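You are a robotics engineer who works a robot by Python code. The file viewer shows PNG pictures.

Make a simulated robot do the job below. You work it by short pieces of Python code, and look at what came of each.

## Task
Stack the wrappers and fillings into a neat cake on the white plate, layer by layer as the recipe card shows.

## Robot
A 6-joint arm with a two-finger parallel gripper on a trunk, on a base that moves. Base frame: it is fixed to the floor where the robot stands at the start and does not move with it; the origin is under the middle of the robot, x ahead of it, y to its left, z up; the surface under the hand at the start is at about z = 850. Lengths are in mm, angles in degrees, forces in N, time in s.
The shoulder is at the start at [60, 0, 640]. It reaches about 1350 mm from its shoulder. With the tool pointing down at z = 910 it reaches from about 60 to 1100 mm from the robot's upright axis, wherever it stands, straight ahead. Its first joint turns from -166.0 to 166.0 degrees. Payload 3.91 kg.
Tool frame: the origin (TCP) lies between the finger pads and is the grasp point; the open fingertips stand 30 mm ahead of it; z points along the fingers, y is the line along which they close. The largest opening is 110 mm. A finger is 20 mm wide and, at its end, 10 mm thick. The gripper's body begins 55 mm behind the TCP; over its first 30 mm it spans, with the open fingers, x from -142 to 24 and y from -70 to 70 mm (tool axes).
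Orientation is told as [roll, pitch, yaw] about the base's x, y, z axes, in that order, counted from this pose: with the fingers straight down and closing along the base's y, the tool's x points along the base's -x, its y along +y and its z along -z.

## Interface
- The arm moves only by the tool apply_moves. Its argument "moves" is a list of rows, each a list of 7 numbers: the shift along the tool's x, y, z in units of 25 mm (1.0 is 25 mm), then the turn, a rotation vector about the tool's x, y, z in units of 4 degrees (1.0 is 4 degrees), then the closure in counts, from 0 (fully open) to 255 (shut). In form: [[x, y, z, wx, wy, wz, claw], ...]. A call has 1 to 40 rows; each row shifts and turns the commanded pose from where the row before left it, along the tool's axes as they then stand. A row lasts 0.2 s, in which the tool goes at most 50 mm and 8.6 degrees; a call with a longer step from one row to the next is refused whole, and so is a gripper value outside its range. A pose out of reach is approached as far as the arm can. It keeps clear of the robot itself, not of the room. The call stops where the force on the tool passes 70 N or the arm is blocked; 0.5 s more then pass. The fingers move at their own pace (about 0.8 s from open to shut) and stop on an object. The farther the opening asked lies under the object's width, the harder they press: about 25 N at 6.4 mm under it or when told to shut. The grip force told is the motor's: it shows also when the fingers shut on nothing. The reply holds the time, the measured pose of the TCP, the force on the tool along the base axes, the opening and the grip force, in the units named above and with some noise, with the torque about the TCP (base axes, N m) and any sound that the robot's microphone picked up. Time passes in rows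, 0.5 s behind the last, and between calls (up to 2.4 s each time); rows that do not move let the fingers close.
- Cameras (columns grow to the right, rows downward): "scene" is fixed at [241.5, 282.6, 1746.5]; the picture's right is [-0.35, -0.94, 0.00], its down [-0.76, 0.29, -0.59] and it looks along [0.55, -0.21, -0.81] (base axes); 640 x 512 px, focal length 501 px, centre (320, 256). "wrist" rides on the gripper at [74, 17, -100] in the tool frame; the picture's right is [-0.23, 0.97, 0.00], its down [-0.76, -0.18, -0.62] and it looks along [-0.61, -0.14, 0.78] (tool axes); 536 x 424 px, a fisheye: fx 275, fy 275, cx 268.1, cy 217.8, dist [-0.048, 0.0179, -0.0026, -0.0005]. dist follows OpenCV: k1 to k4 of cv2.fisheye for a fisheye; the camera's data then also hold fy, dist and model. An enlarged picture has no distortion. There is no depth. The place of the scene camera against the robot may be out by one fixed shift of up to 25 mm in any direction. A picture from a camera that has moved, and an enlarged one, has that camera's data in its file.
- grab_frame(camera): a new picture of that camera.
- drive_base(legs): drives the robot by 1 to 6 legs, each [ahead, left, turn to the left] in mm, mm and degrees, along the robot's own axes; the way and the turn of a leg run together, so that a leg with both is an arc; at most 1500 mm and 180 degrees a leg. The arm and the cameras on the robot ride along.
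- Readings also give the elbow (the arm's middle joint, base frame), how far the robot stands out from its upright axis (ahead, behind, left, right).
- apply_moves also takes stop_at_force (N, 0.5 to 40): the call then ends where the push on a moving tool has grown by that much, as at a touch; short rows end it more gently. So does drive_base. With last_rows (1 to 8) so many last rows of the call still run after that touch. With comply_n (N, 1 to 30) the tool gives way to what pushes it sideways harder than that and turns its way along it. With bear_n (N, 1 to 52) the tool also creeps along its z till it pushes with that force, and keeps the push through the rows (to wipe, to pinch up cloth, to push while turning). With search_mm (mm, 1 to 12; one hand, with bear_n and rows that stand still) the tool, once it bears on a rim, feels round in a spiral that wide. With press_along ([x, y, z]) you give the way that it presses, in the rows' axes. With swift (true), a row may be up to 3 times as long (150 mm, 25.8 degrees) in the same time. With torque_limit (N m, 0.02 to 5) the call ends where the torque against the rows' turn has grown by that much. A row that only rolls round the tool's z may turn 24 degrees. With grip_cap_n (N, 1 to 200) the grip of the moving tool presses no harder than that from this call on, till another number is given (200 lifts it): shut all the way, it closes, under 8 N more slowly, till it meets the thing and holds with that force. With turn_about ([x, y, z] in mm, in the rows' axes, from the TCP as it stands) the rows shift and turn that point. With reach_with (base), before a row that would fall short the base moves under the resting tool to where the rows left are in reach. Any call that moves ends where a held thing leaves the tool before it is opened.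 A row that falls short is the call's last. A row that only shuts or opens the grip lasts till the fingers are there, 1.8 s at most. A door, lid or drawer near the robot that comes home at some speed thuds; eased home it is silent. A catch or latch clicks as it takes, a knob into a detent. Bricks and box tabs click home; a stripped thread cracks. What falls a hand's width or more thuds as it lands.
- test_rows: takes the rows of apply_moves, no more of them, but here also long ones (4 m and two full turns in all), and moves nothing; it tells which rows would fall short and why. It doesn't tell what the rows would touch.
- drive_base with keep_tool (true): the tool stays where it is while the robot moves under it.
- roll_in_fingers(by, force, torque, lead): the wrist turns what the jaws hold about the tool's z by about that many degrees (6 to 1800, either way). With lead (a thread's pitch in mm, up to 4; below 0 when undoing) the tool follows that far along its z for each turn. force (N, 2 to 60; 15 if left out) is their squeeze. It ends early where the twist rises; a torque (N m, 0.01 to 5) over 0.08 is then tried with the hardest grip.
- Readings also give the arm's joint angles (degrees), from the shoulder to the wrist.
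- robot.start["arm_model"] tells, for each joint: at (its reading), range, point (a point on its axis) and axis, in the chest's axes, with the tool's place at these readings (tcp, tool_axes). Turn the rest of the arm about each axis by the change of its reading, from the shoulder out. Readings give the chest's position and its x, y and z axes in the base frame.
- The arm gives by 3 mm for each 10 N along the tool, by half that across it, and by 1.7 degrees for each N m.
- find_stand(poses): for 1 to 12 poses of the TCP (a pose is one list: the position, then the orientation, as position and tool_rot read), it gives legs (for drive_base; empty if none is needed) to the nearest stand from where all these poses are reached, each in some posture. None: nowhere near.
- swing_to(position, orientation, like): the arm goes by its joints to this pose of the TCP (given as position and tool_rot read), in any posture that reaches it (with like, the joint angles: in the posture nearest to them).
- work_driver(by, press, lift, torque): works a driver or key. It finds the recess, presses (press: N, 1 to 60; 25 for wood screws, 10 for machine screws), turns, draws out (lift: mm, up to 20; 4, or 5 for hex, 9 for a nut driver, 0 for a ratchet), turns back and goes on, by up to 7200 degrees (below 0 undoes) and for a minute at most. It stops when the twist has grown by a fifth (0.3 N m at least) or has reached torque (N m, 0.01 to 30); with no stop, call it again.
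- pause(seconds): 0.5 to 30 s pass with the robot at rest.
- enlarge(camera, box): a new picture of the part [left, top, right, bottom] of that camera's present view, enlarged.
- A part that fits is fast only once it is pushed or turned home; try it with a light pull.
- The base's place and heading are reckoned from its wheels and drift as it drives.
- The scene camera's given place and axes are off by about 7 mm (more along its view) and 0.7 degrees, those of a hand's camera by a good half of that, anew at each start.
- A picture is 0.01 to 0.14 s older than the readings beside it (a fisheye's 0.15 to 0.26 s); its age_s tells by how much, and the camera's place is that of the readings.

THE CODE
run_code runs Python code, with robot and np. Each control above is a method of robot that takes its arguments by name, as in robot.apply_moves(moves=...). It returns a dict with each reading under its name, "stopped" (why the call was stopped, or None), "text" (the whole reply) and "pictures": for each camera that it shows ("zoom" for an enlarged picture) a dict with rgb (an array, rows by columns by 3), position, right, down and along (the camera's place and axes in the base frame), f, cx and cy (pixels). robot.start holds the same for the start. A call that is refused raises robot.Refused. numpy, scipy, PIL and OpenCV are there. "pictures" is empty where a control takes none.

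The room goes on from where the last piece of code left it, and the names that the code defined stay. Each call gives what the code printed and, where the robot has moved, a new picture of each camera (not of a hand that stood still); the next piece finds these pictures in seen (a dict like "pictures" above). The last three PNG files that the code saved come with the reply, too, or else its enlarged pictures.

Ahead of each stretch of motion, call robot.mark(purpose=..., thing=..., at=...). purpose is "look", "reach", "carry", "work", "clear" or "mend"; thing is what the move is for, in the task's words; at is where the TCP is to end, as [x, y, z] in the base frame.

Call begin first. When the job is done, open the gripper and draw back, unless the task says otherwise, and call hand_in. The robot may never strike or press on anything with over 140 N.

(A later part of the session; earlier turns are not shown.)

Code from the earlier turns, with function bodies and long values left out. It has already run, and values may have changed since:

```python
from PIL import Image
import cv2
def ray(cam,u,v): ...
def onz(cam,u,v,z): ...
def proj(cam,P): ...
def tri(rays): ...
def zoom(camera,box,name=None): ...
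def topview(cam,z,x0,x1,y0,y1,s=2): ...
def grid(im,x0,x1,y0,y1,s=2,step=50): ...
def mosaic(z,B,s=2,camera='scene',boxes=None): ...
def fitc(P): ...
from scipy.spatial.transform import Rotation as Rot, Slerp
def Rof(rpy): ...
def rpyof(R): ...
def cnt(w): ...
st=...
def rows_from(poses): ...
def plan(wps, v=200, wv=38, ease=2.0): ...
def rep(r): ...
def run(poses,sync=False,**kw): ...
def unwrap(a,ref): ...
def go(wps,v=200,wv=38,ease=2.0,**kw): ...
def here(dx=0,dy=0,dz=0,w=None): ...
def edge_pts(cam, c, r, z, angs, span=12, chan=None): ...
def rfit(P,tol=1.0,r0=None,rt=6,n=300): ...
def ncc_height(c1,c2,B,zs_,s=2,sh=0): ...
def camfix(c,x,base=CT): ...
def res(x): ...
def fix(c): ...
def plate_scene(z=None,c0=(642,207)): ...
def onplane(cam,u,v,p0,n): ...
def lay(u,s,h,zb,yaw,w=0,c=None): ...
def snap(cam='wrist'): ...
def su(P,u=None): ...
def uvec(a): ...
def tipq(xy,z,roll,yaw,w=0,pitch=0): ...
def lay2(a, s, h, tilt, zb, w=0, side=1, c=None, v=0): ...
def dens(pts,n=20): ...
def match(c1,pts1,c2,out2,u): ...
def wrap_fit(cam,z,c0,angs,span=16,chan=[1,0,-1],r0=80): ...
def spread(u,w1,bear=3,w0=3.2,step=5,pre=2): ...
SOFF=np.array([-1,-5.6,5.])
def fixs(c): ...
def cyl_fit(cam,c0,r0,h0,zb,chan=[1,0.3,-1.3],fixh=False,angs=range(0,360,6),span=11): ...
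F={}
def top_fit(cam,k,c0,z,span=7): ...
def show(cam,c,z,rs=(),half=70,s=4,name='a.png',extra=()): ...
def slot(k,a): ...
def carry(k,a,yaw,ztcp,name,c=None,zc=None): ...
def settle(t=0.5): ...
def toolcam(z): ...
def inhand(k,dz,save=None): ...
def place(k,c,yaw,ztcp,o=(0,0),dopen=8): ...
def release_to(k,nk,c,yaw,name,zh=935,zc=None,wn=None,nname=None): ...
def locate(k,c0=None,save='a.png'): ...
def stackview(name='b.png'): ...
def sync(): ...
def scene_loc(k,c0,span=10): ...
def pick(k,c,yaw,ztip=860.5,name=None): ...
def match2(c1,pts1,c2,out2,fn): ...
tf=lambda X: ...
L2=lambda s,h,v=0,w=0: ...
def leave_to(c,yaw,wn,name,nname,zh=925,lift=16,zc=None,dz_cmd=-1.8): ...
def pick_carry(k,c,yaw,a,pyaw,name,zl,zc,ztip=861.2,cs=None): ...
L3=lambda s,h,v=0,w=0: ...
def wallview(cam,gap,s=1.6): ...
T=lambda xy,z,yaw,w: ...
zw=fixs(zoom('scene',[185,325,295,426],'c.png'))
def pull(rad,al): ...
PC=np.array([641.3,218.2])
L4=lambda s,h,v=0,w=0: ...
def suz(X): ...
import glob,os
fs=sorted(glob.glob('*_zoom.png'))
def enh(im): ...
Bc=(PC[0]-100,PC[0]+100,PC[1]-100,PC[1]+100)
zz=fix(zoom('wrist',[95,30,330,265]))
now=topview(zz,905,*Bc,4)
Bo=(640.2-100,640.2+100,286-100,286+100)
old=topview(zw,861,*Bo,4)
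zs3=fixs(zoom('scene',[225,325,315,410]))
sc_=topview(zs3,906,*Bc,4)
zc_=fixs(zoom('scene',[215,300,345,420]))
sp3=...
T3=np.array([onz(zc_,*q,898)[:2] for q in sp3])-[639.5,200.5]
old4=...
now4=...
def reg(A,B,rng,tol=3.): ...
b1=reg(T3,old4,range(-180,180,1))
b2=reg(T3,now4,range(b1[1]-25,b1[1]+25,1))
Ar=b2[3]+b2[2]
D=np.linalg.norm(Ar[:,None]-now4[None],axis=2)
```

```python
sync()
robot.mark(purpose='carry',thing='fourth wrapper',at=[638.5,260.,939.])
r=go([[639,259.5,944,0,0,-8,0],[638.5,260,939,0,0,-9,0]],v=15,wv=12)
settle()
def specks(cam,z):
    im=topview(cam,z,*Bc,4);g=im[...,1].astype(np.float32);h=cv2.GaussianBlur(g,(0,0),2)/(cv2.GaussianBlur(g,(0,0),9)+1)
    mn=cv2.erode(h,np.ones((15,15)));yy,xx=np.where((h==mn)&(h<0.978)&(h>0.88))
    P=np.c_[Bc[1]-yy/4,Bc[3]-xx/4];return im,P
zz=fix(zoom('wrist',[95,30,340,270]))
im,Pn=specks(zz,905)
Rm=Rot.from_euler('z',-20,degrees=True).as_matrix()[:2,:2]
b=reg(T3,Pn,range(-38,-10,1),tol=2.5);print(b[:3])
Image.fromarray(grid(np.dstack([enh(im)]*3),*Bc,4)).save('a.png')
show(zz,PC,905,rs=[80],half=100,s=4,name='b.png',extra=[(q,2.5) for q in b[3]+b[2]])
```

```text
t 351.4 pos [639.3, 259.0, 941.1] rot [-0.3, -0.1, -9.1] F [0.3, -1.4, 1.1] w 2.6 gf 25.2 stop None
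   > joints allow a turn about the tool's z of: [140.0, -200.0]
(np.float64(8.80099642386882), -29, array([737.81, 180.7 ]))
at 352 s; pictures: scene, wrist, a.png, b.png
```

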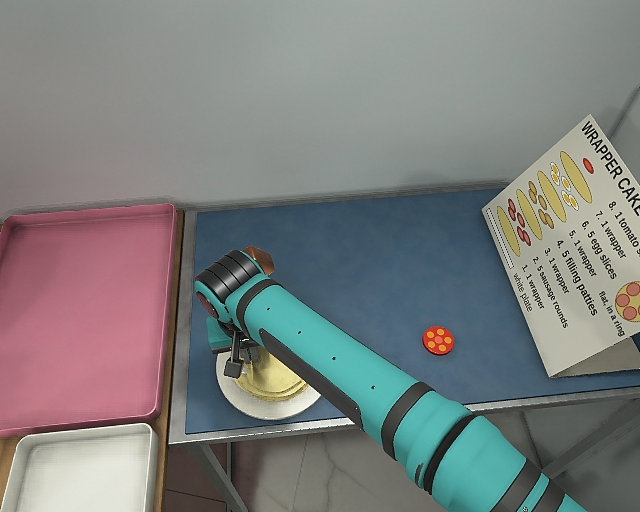

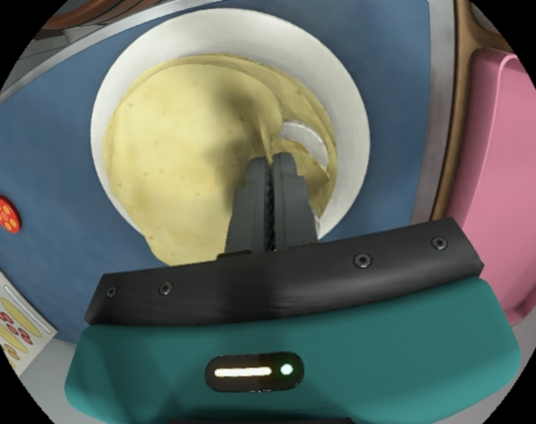

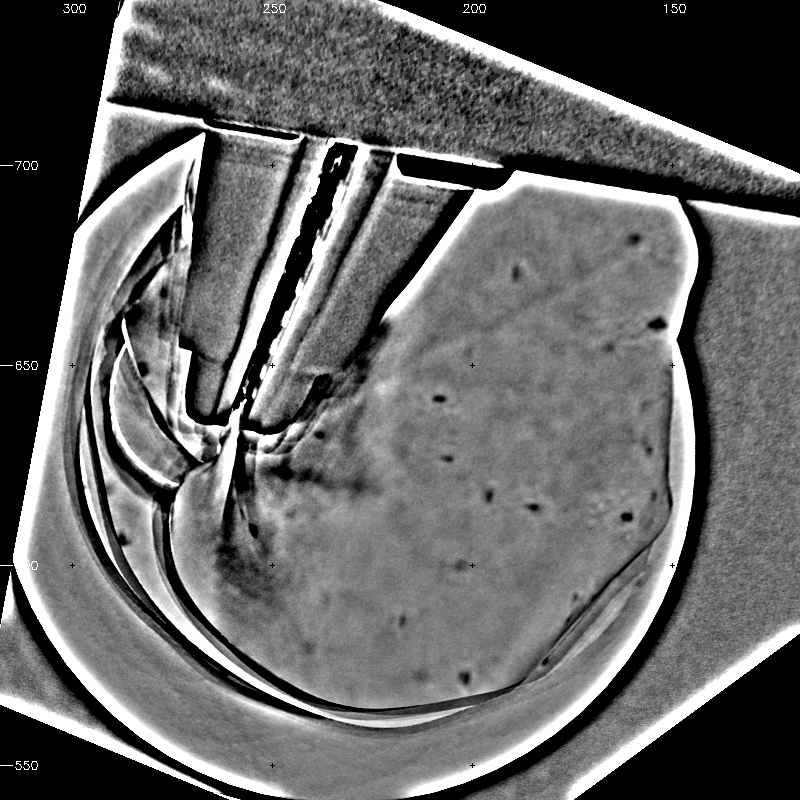

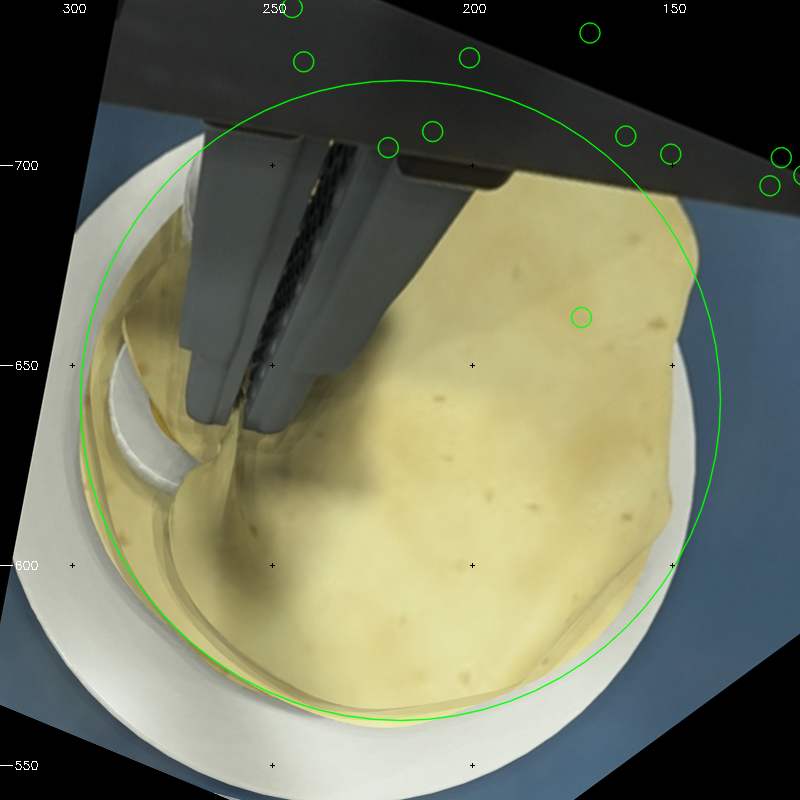

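```python
sync();uD=uvec(81);st['rpy']=np.array([0,0,-9.])
robot.mark(purpose='work',thing='fourth wrapper',at=[*map(float,st['p'][:2]+8*uD),937.])
r=spread(uD,18,bear=4,w0=2.6,pre=4,step=4)
print(r['wrist_torque'])
zb=zoom('wrist',[200,70,380,240],'b.png')
zz=fix(zoom('wrist',[90,30,350,270]));show(zz,PC,905,rs=[80],half=100,s=4,name='c.png')
za=fixs(zoom('scene',[205,305,345,426],'a.png'))
```

```text
t 354.2 pos [641.6, 266.3, 938.6] rot [0.0, 0.0, -9.0] F [0.4, 0.1, -0.1] w 17.6 gf 0.1 stop None
   > joints allow a turn about the tool's z of: [130.0, -200.0]
[-0.02, 0.02, -0.02]
at 354 s; pictures: scene, wrist, b.png, c.png, a.png
```

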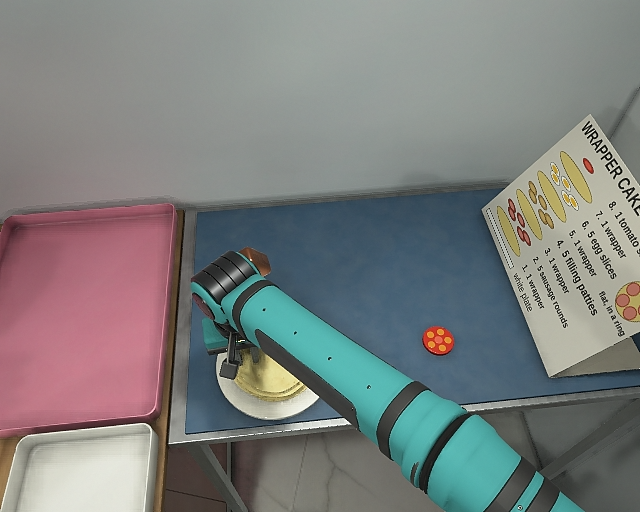

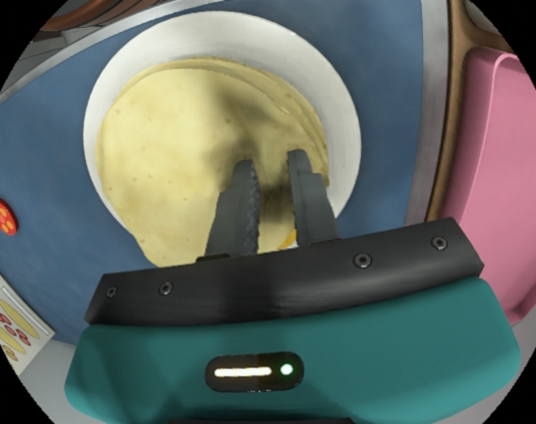

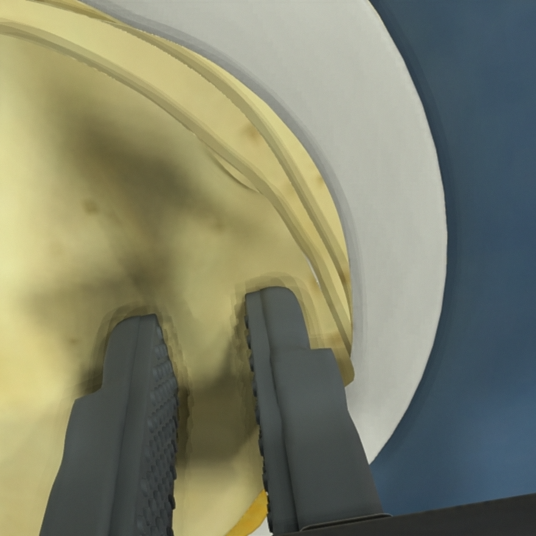

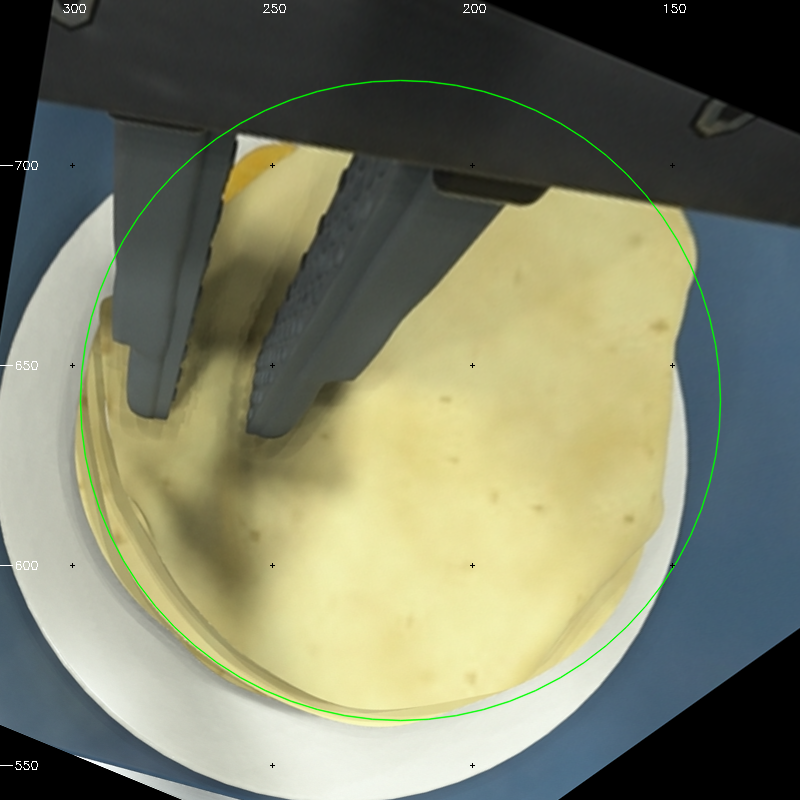

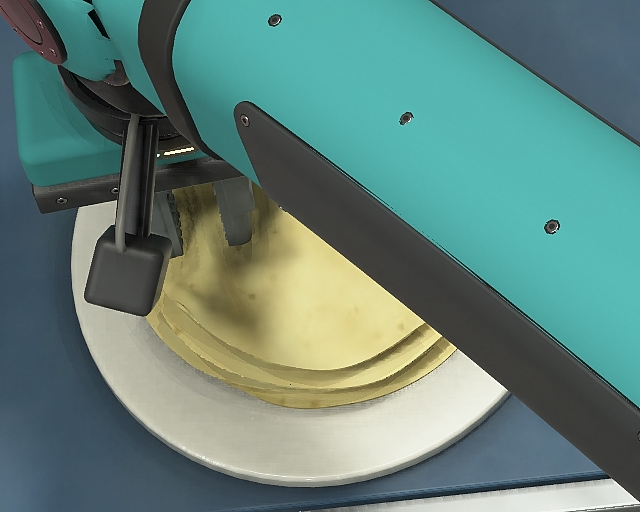

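```python
sync();st['w']=18
robot.mark(purpose='clear',thing='fourth wrapper',at=[672.,245.,990.])
p=st['p'].copy()
r=go([[p[0],p[1],p[2]+18,0,0,-9,20],[672,245,992,0,0,-9,55]],v=[50,90])
settle()
zz=fix(zoom('wrist',[130,20,380,260]));show(zz,PC,905,rs=[80],half=115,s=3.5,name='c.png')
za=fixs(zoom('scene',[205,305,345,426],'a.png'))
zb=zoom('wrist',[200,70,380,250],'b.png')
```

```text
t 356.1 pos [670.9, 245.5, 991.7] rot [-0.2, -0.2, -9.1] F [-0.6, 0.6, 0.7] w 54.7 gf 0.1 stop None
   > joints allow a turn about the tool's z of: [140.0, -200.0]
at 357 s; pictures: scene, wrist, c.png, a.png, b.png
```

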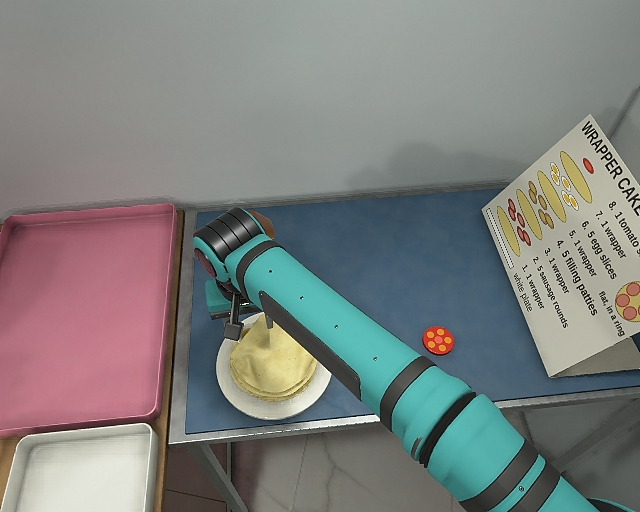

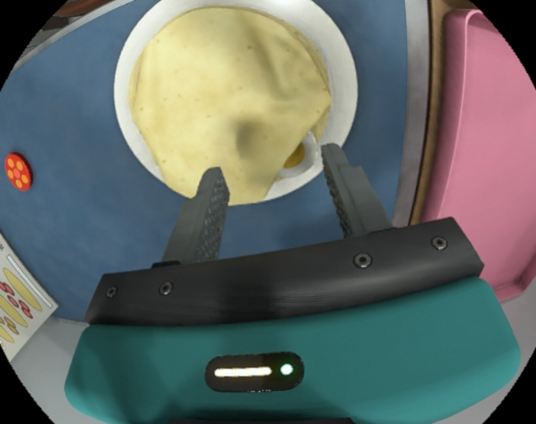

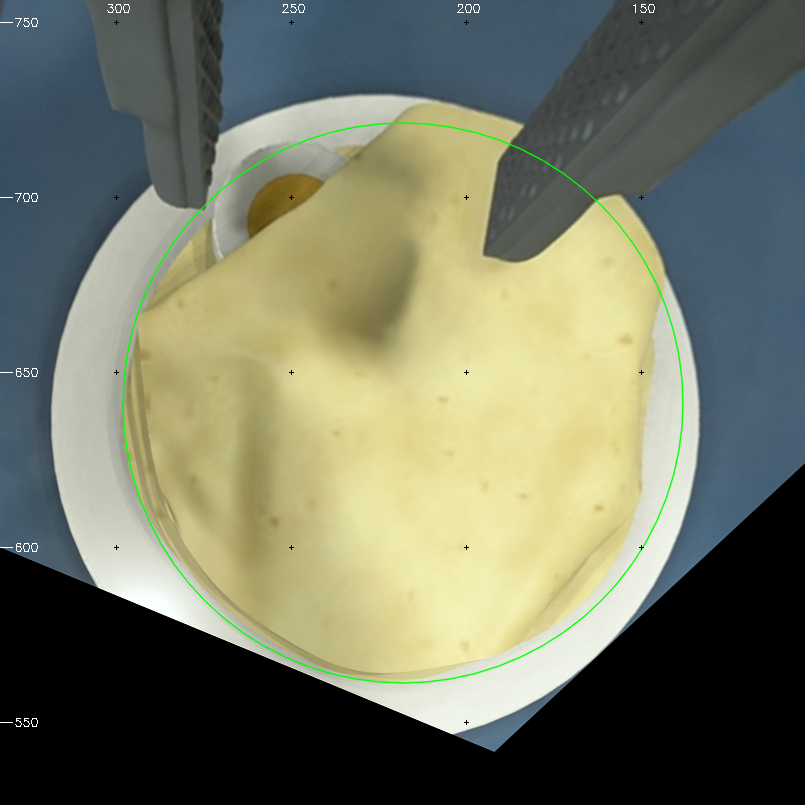

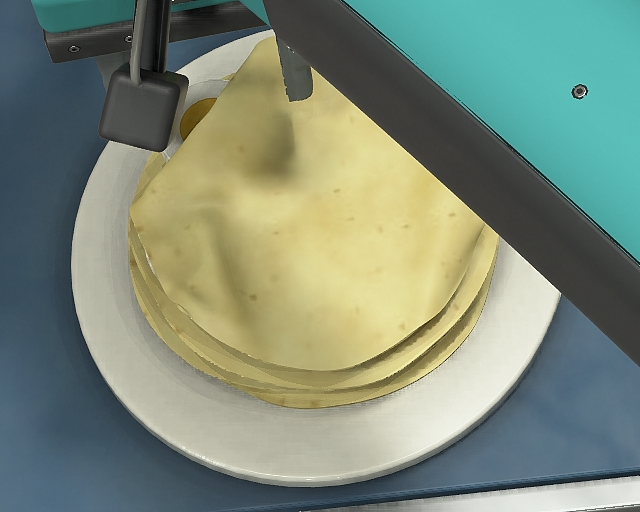

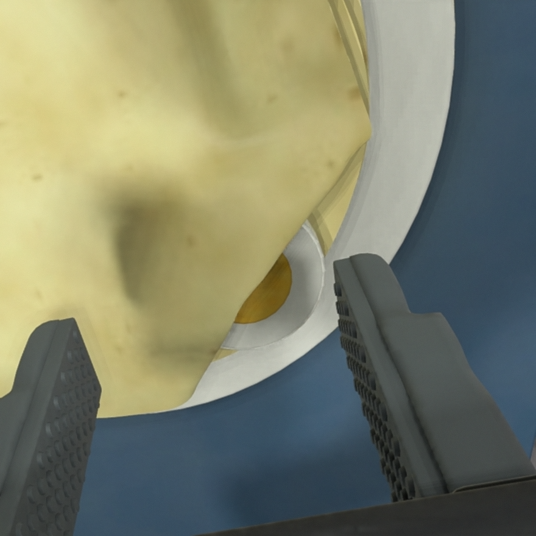

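```python
za=fixs(zoom('scene',[222,308,292,368],'a.png'))
zb=fix(zoom('wrist',[245,85,345,215],'b.png'))
zb2=fix(zoom('wrist',[120,70,260,215],'c.png'))
```

```text
at 357 s; pictures: a.png, b.png, c.png
```

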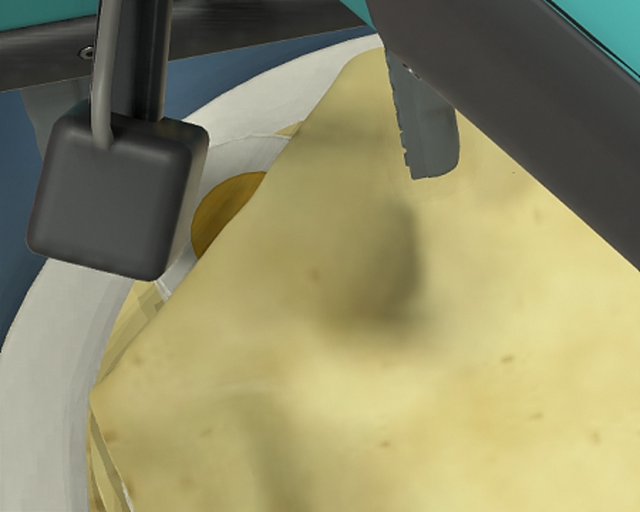

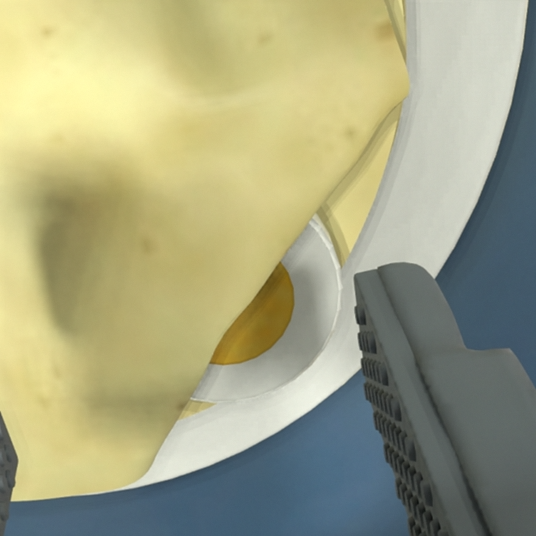

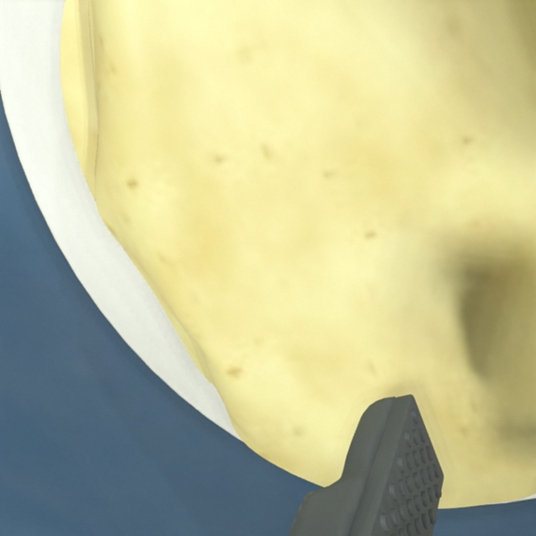

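```python
zbA=zb;zaA=za
sync();p=st['p'].copy()
tgt=PC+195*uvec(28)
robot.mark(purpose='look',thing='fourth wrapper',at=[*map(float,tgt),918.])
r=go([[770,290,972,0,0,-35,15],[*tgt,918,0,0,-45,3]],v=[150,110])
settle()
zb=fix(zoom('wrist',[0,30,170,250],'b.png'))
za=fixs(zoom('scene',[205,305,345,426],'a.png'))
```

```text
t 358.9 pos [813.8, 310.7, 918.4] rot [-0.1, 0.0, -45.1] F [0.0, 0.0, 0.0] w 3.2 gf 0.0 stop None
   > joints allow a turn about the tool's z of: [100.0, -240.0]
at 359 s; pictures: scene, wrist, b.png, a.png
```

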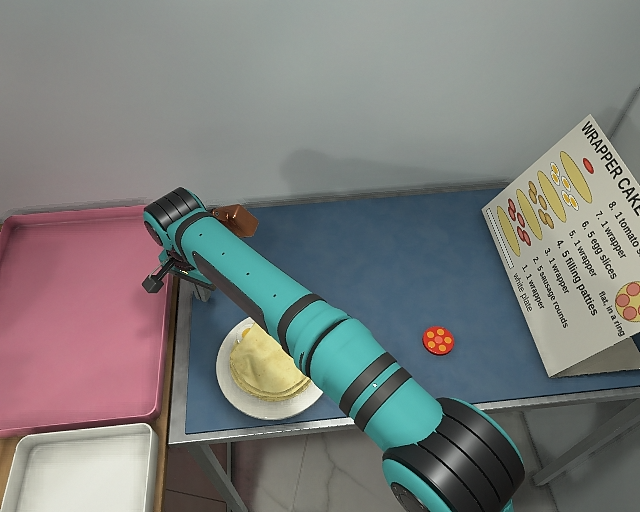

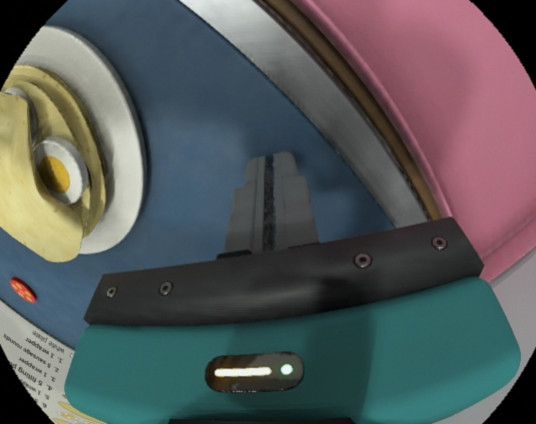

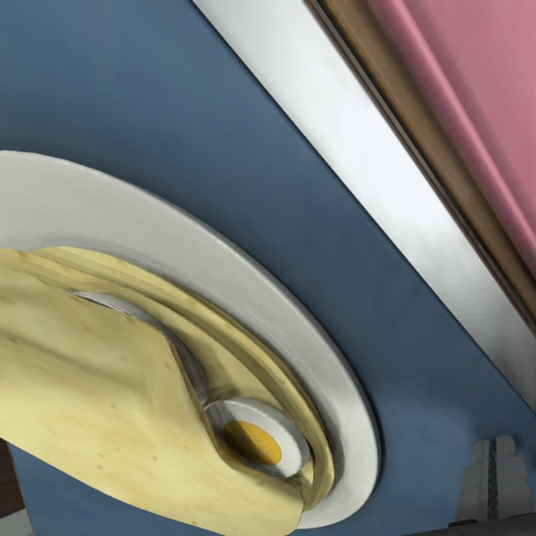

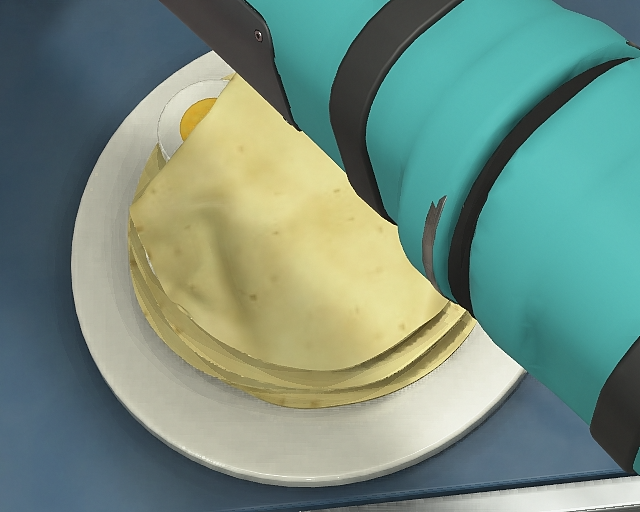

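```python
def virt(cams,target,f=1300,W=900,H=600):
    o=cams[0]['position'];a=np.array(target,float)-o;a/=np.linalg.norm(a);rt=np.cross(a,[0,0,1.]);rt/=np.linalg.norm(rt);dn=np.cross(a,rt)
    U,V=np.meshgrid(np.arange(W)-W/2,np.arange(H)-H/2);D=a+U[...,None]/f*rt+V[...,None]/f*dn
    out=np.zeros((H,W,3),np.uint8)
    for cam in cams:
        x,y,z=D@cam['right'],D@cam['down'],D@cam['along']
        if cam.get('model')=='fisheye':
            r=np.hypot(x,y); th=np.arctan2(r,z); k=cam['dist']
            td=th*(1+k[0]*th**2+k[1]*th**4+k[2]*th**6+k[3]*th**8);u=cam['cx']+cam['f']*td*x/r; v=cam['cy']+cam['fy']*td*y/r
        else: u=cam['cx']+cam['f']*x/z; v=cam['cy']+cam['f']*y/z
        h,w=cam['rgb'].shape[:2];m=(u>1)&(u<w-2)&(v>1)&(v<h-2)&(z>0)
        im=cv2.remap(np.ascontiguousarray(cam['rgb']),u.astype(np.float32),v.astype(np.float32),cv2.INTER_CUBIC);out[m]=im[m]
    return {'rgb':out,'position':o,'right':rt,'down':dn,'along':a,'f':f,'cx':W/2,'cy':H/2}
cams=[snap()]+[fix(zoom('wrist',b)) for b in ([0,60,110,170],[0,170,110,280],[20,120,110,230])]
V1=virt(cams,[665,235,902],f=1250);Image.fromarray(V1['rgb']).save('a.png')
```

```text
at 359 s; pictures: a.png
```

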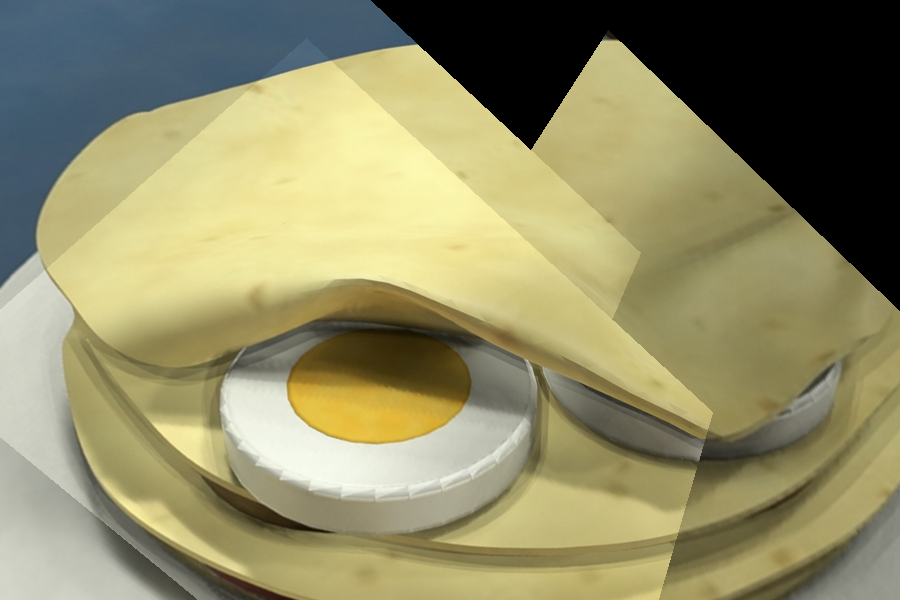

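```python
sync()
tgt=PC+165*uvec(-42)
robot.mark(purpose='mend',thing='fourth wrapper',at=[*map(float,tgt),925.])
r=go([[815,215,928,0,0,-5,18],[*tgt,925,0,0,37,28]],v=150)
settle()
cams=[snap()]+[fix(zoom('wrist',b)) for b in ([380,30,536,230],)]
V2=virt(cams,[655,200,902],f=1000);Image.fromarray(V2['rgb']).save('a.png')
za=fixs(zoom('scene',[205,300,345,426],'b.png'))
```

```text
t 362.7 pos [762.1, 107.3, 925.7] rot [0.0, -0.2, 37.0] F [0.4, -0.8, 0.1] w 27.5 gf 0.0 stop None
   > joints allow a turn about the tool's z of: [200.0, -140.0]
at 363 s; pictures: scene, wrist, a.png, b.png
```

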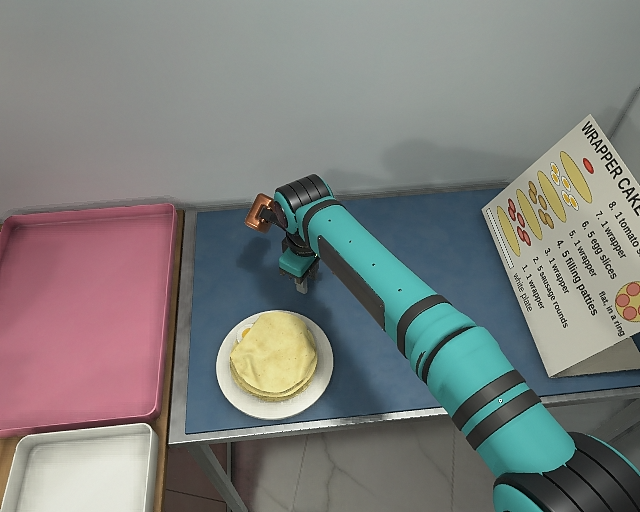

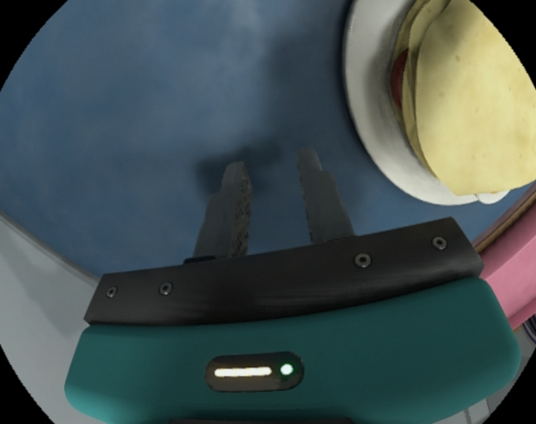

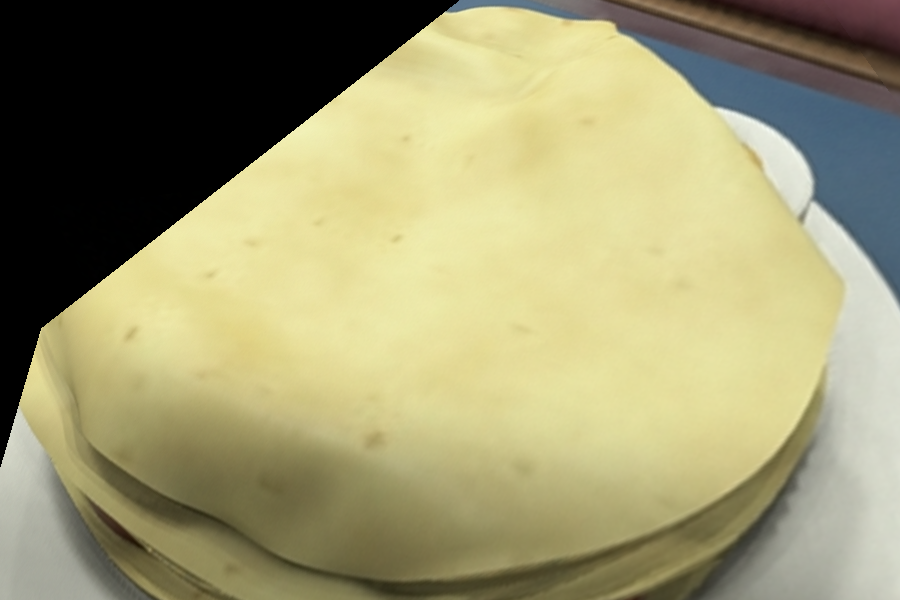

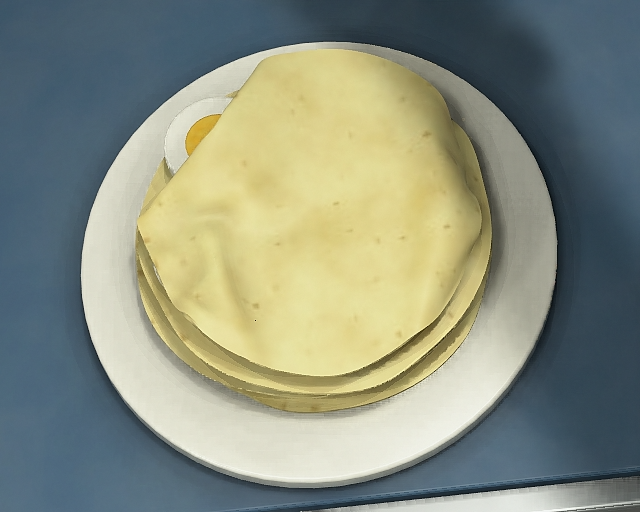

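```python
import inspect
zoom('scene',[205,300,345,426],'z1.png')
```

```text
at 363 s; pictures: z1.png
```

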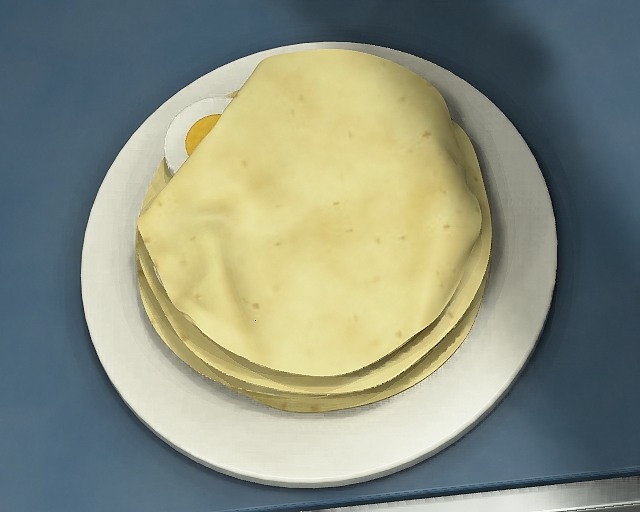

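```python
S=snap('scene');Image.fromarray(S['rgb']).save('s.png')
Wc=snap();Image.fromarray(Wc['rgb']).save('w.png')
z=fixs(zoom('scene',[205,300,345,426]))
show(z,PC,906,rs=(80,),half=120,s=3.5,name='a.png')
print(st['p'],st['rpy'],st['w'],PC,F['t'],SOFF)
```

```text
[763.92 107.79 925.  ] [ 0.  0. 37.] 28.0 [641.3 218.2] [570.7  -93.46] [-1.  -5.6  5. ]
at 363 s; pictures: s.png, w.png, a.png
```

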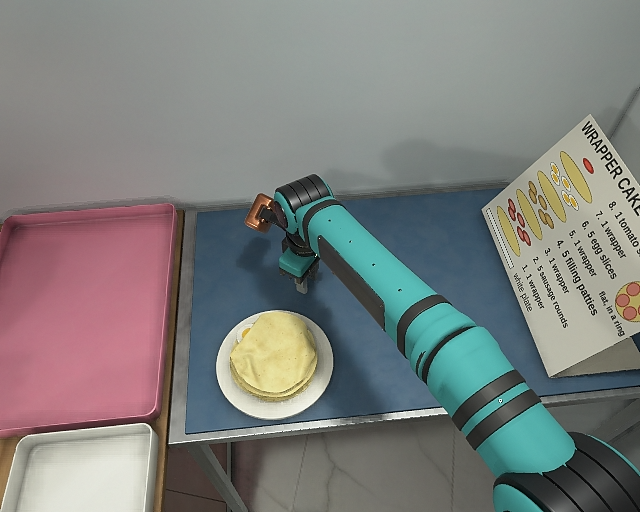

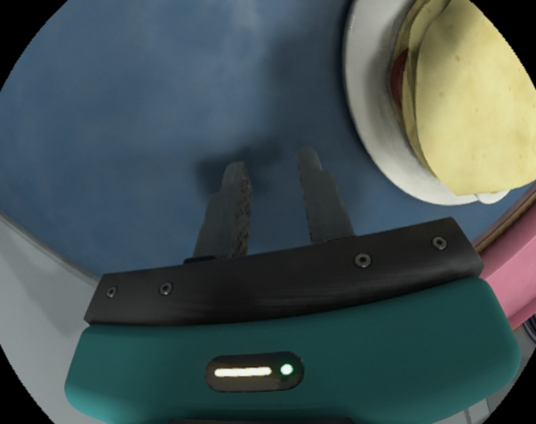

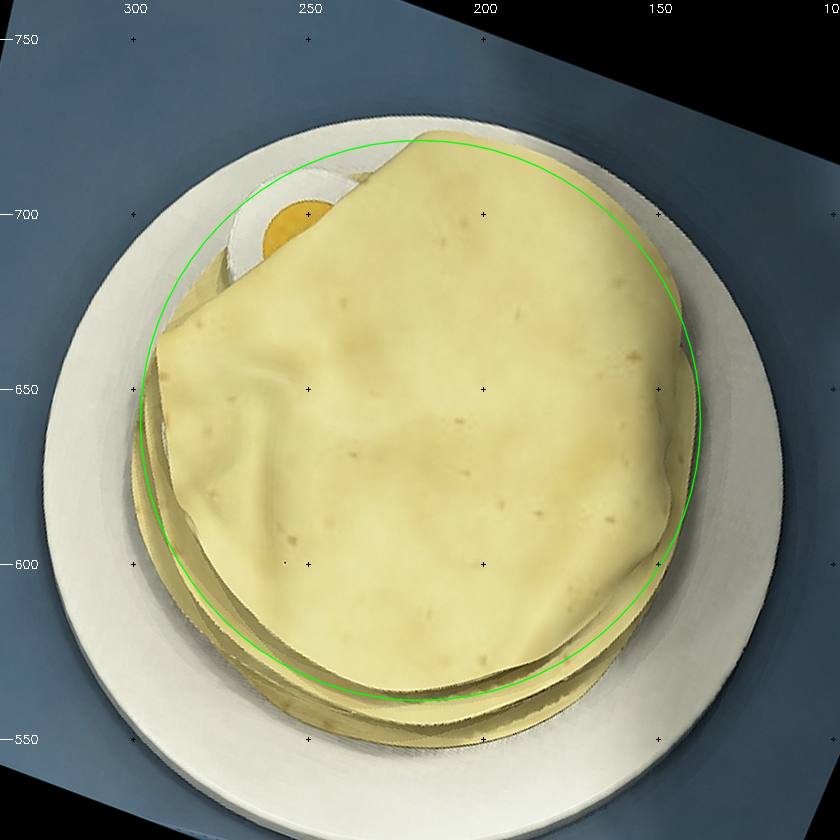

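```python
z1=fixs(zoom('scene',[160,380,250,460],'z1.png'))
z2=fixs(zoom('scene',[160,200,280,330],'z2.png'))
S=fixs(snap('scene'))
B=(430,1100,-200,480);Image.fromarray(grid(topview(S,858.5,*B,1.3),*B,1.3)).save('a.png')
```

```text
at 363 s; pictures: z1.png, z2.png, a.png
```

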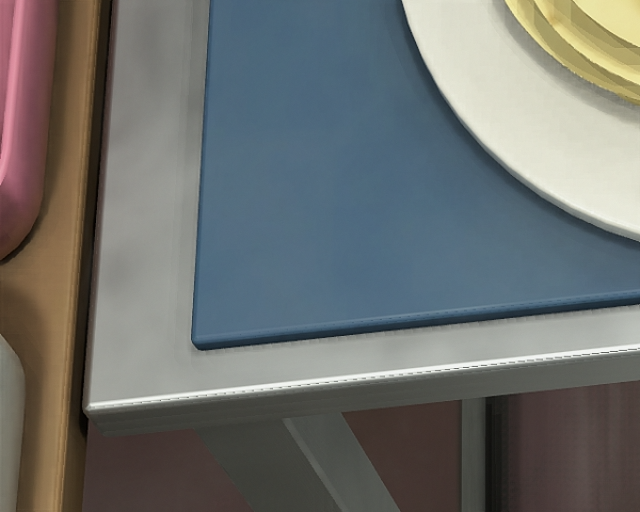

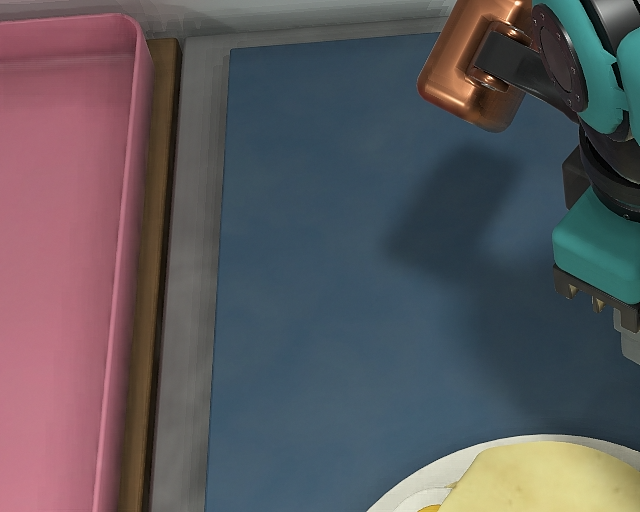

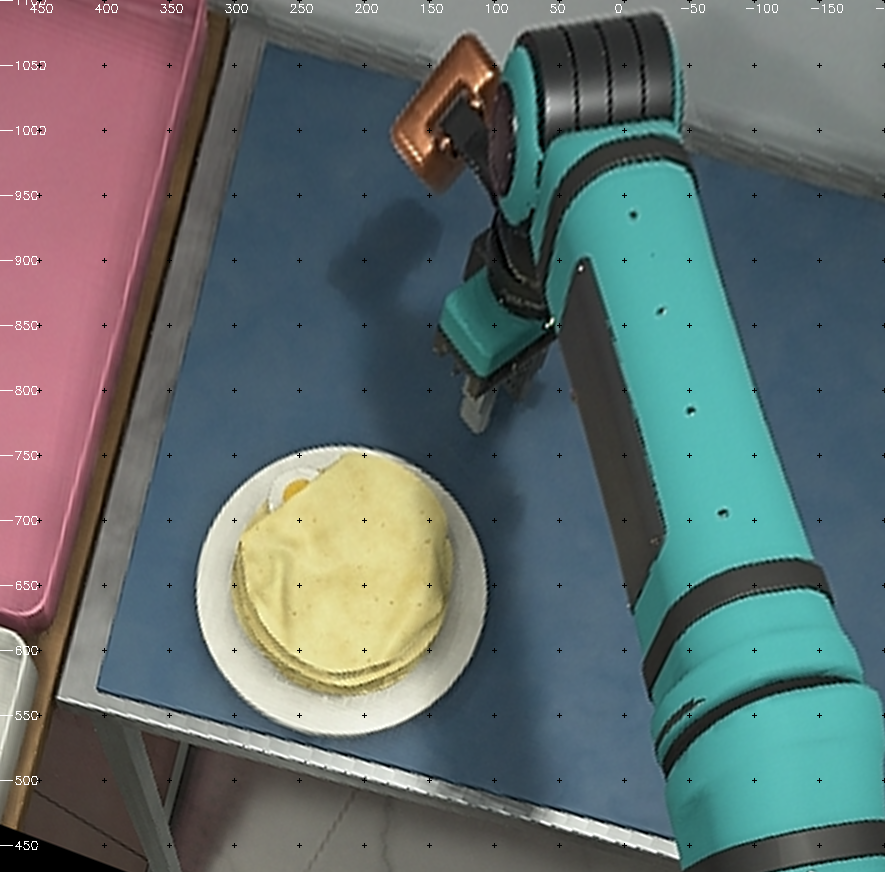

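```python
sync()
PP=np.array([619.,180.5])
robot.mark(purpose='mend',thing='top wrapper with the rolled-under edge',at=[619.,180.5,938.])
r=go([[758,109,948,0,0,33,30],[715,130,964,0,0,10,30],[640,170,960,0,0,-31,30],[*PP,948,0,0,-36,30]],v=[110,200,200,110])
settle()
Wc=snap()
show(Wc,PP,906.5,rs=(23,),half=60,s=6,name='a.png',extra=[(np.array([646,218]),80)])
```

```text
t 366.2 pos [620.0, 180.4, 948.1] rot [0.1, -0.4, -36.5] F [-0.3, -0.2, -0.8] w 30.4 gf 0.0 stop None
   > joints allow a turn about the tool's z of: [110.0, -220.0]
at 367 s; pictures: scene, wrist, a.png
```

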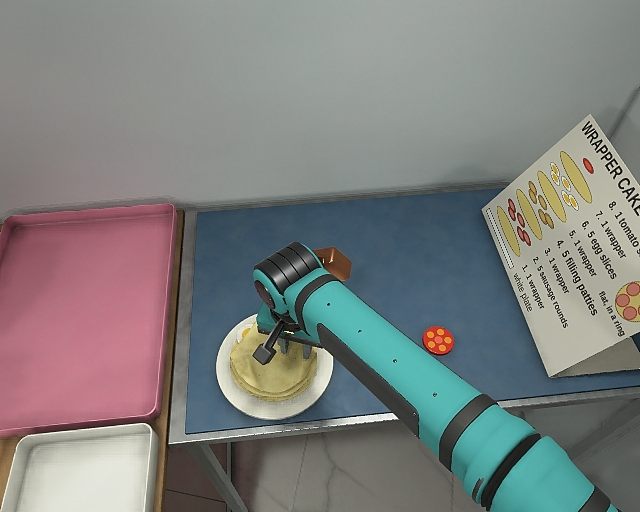

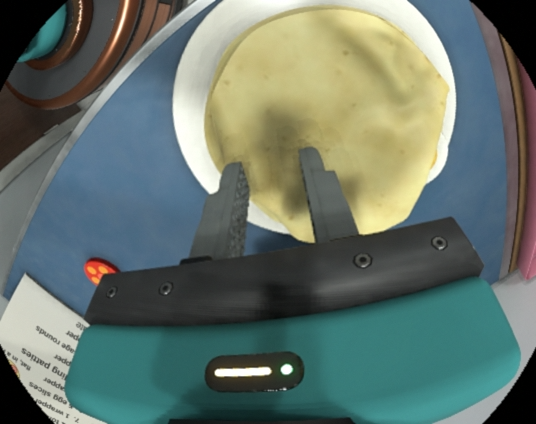

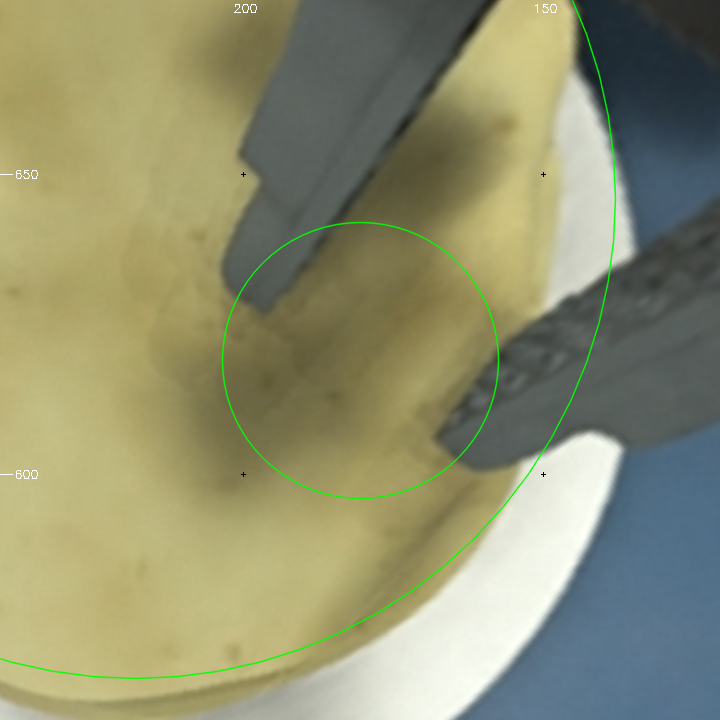

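```python
z=zoom('wrist',[170,20,370,220],'z1.png')
z=zoom('scene',[255,325,335,405],'z2.png')
```

```text
at 367 s; pictures: z1.png, z2.png
```

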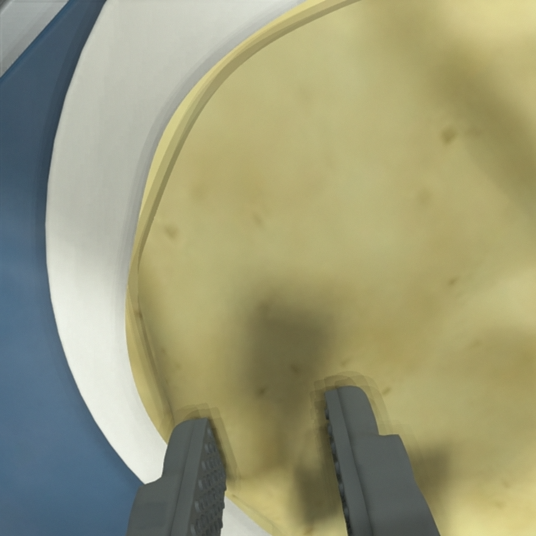

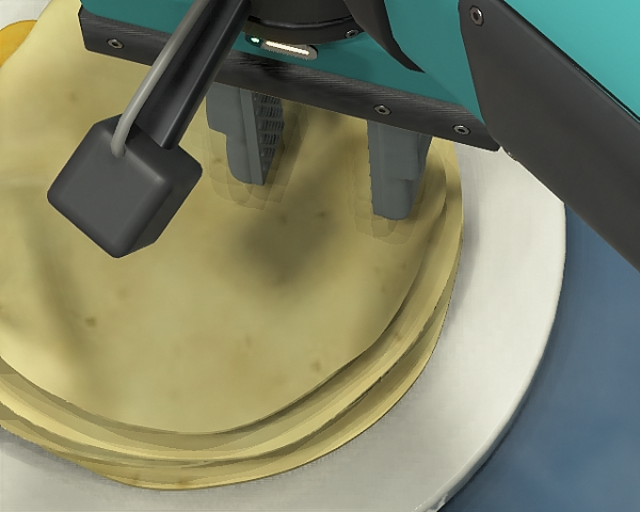

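```python
sync()
robot.mark(purpose='mend',thing='top wrapper, pinch',at=[619.,180.5,937.])
run([[*PP,943,0,0,-36,30],[*PP,940,0,0,-36,30]])
r=run([here()]*4+[here(w=0)],bear_n=7,sync=True)
print(r['text'][:600])
z=zoom('wrist',[170,20,470,240],'z1.png')
z=zoom('scene',[205,300,345,426],'z2.png')
```

```text
t 367.5 pos [618.1, 180.9, 942.0] rot [0.2, -0.3, -36.2] F [-0.5, -0.3, 0.5] w 30.4 gf 0.0 stop None
   > joints allow a turn about the tool's z of: [110.0, -220.0]
t 373.4 pos [619.5, 179.3, 936.5] rot [0.2, -0.5, -36.3] F [0.1, -1.1, 7.1] w 3.8 gf 5.5 stop None
   > mean force: [-0.03, -1.01, 6.48]
   > joints allow a turn about the tool's z of: [110.0, -220.0]
t: 373.4
position: [619.5, 179.3, 936.5]
tool_rot: [0.2, -0.5, -36.3]
force: [0.1, -1.1, 7.1]
mean force: [-0.03, -1.01, 6.48]
wrist_torque: [-0.06, 0.0, 0.03]
width: 3.8
grasp_force: 5.5
joint angles: [-18.0, -0.5, 0.0, 104.7, -0.3, 75.3, 54.3]
elbow: [98.8, 13.3, 1231.2]
joints allow a turn about the tool's z of: [110.0, -220.0]
robot x, y, heading: [2.6, -0.7, -0.2]
stands out: [734.0, 305.0, 305.0, 305.0]
chest position: [61.9, -0.3, 639.1]
chest axes: [[1.0, 0.0, -0.0025], [0.0, 1.0, -0.0004], [0.0025, 0.0004, 1.0]]
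at 373 s; pictures: scene, wrist, z1.png, z2.png
```

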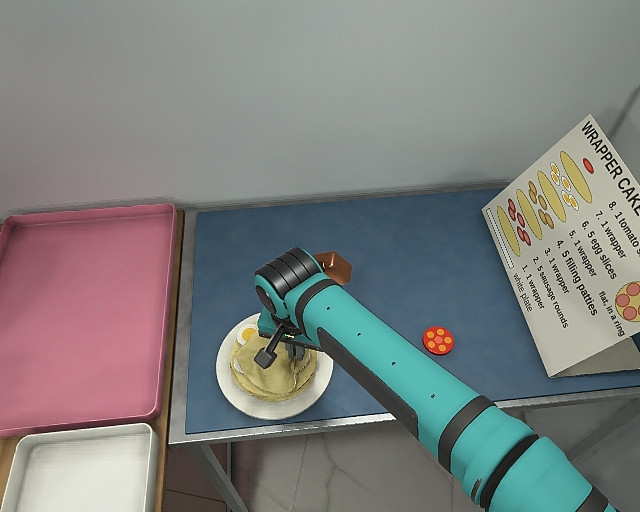

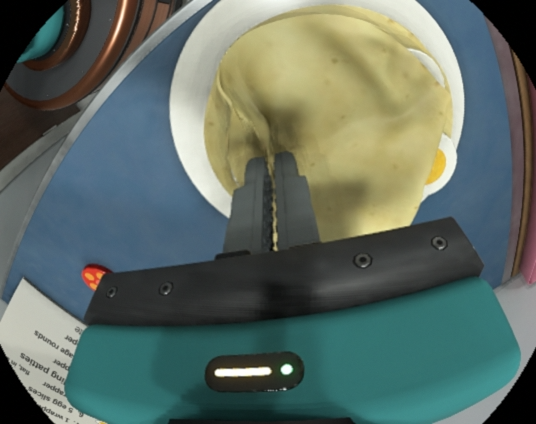

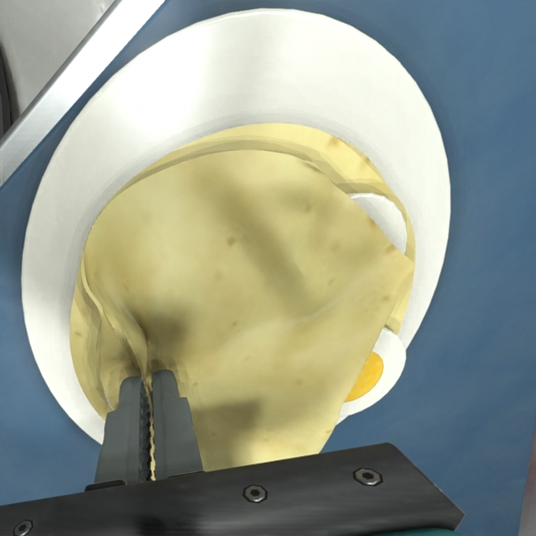

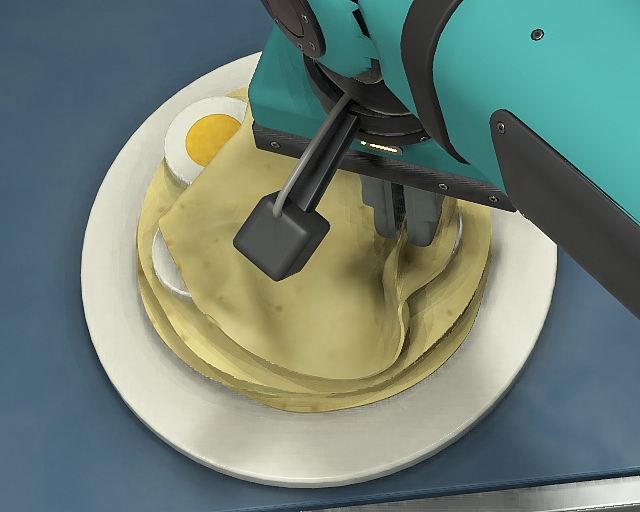

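```python
z=fixs(zoom('scene',[205,300,345,426]))
show(z,PC,906,rs=(80,),half=120,s=3.5,name='a.png')
st['p'][2]-=2.0
P0=st['p'][:2].copy();e=uvec(54);z0=936.5
arc=[(0,10),(2,23),(11,44),(27,66)]
robot.mark(purpose='mend',thing='top wrapper, peel off',at=[*map(float,P0+e*85),z0+135])
r=go([[*(P0+e*s),z0+h,0,0,-36,0] for s,h in arc],v=[50,80,100,100],ease=1.5)
z=zoom('scene',[205,280,345,426],'z2.png')
```

```text
t 375.1 pos [635.6, 201.7, 1002.1] rot [0.2, -0.4, -36.3] F [-0.4, 0.2, 0.3] w 3.1 gf 4.6 stop None
   > joints allow a turn about the tool's z of: [110.0, -220.0]
at 375 s; pictures: scene, wrist, a.png, z2.png
```

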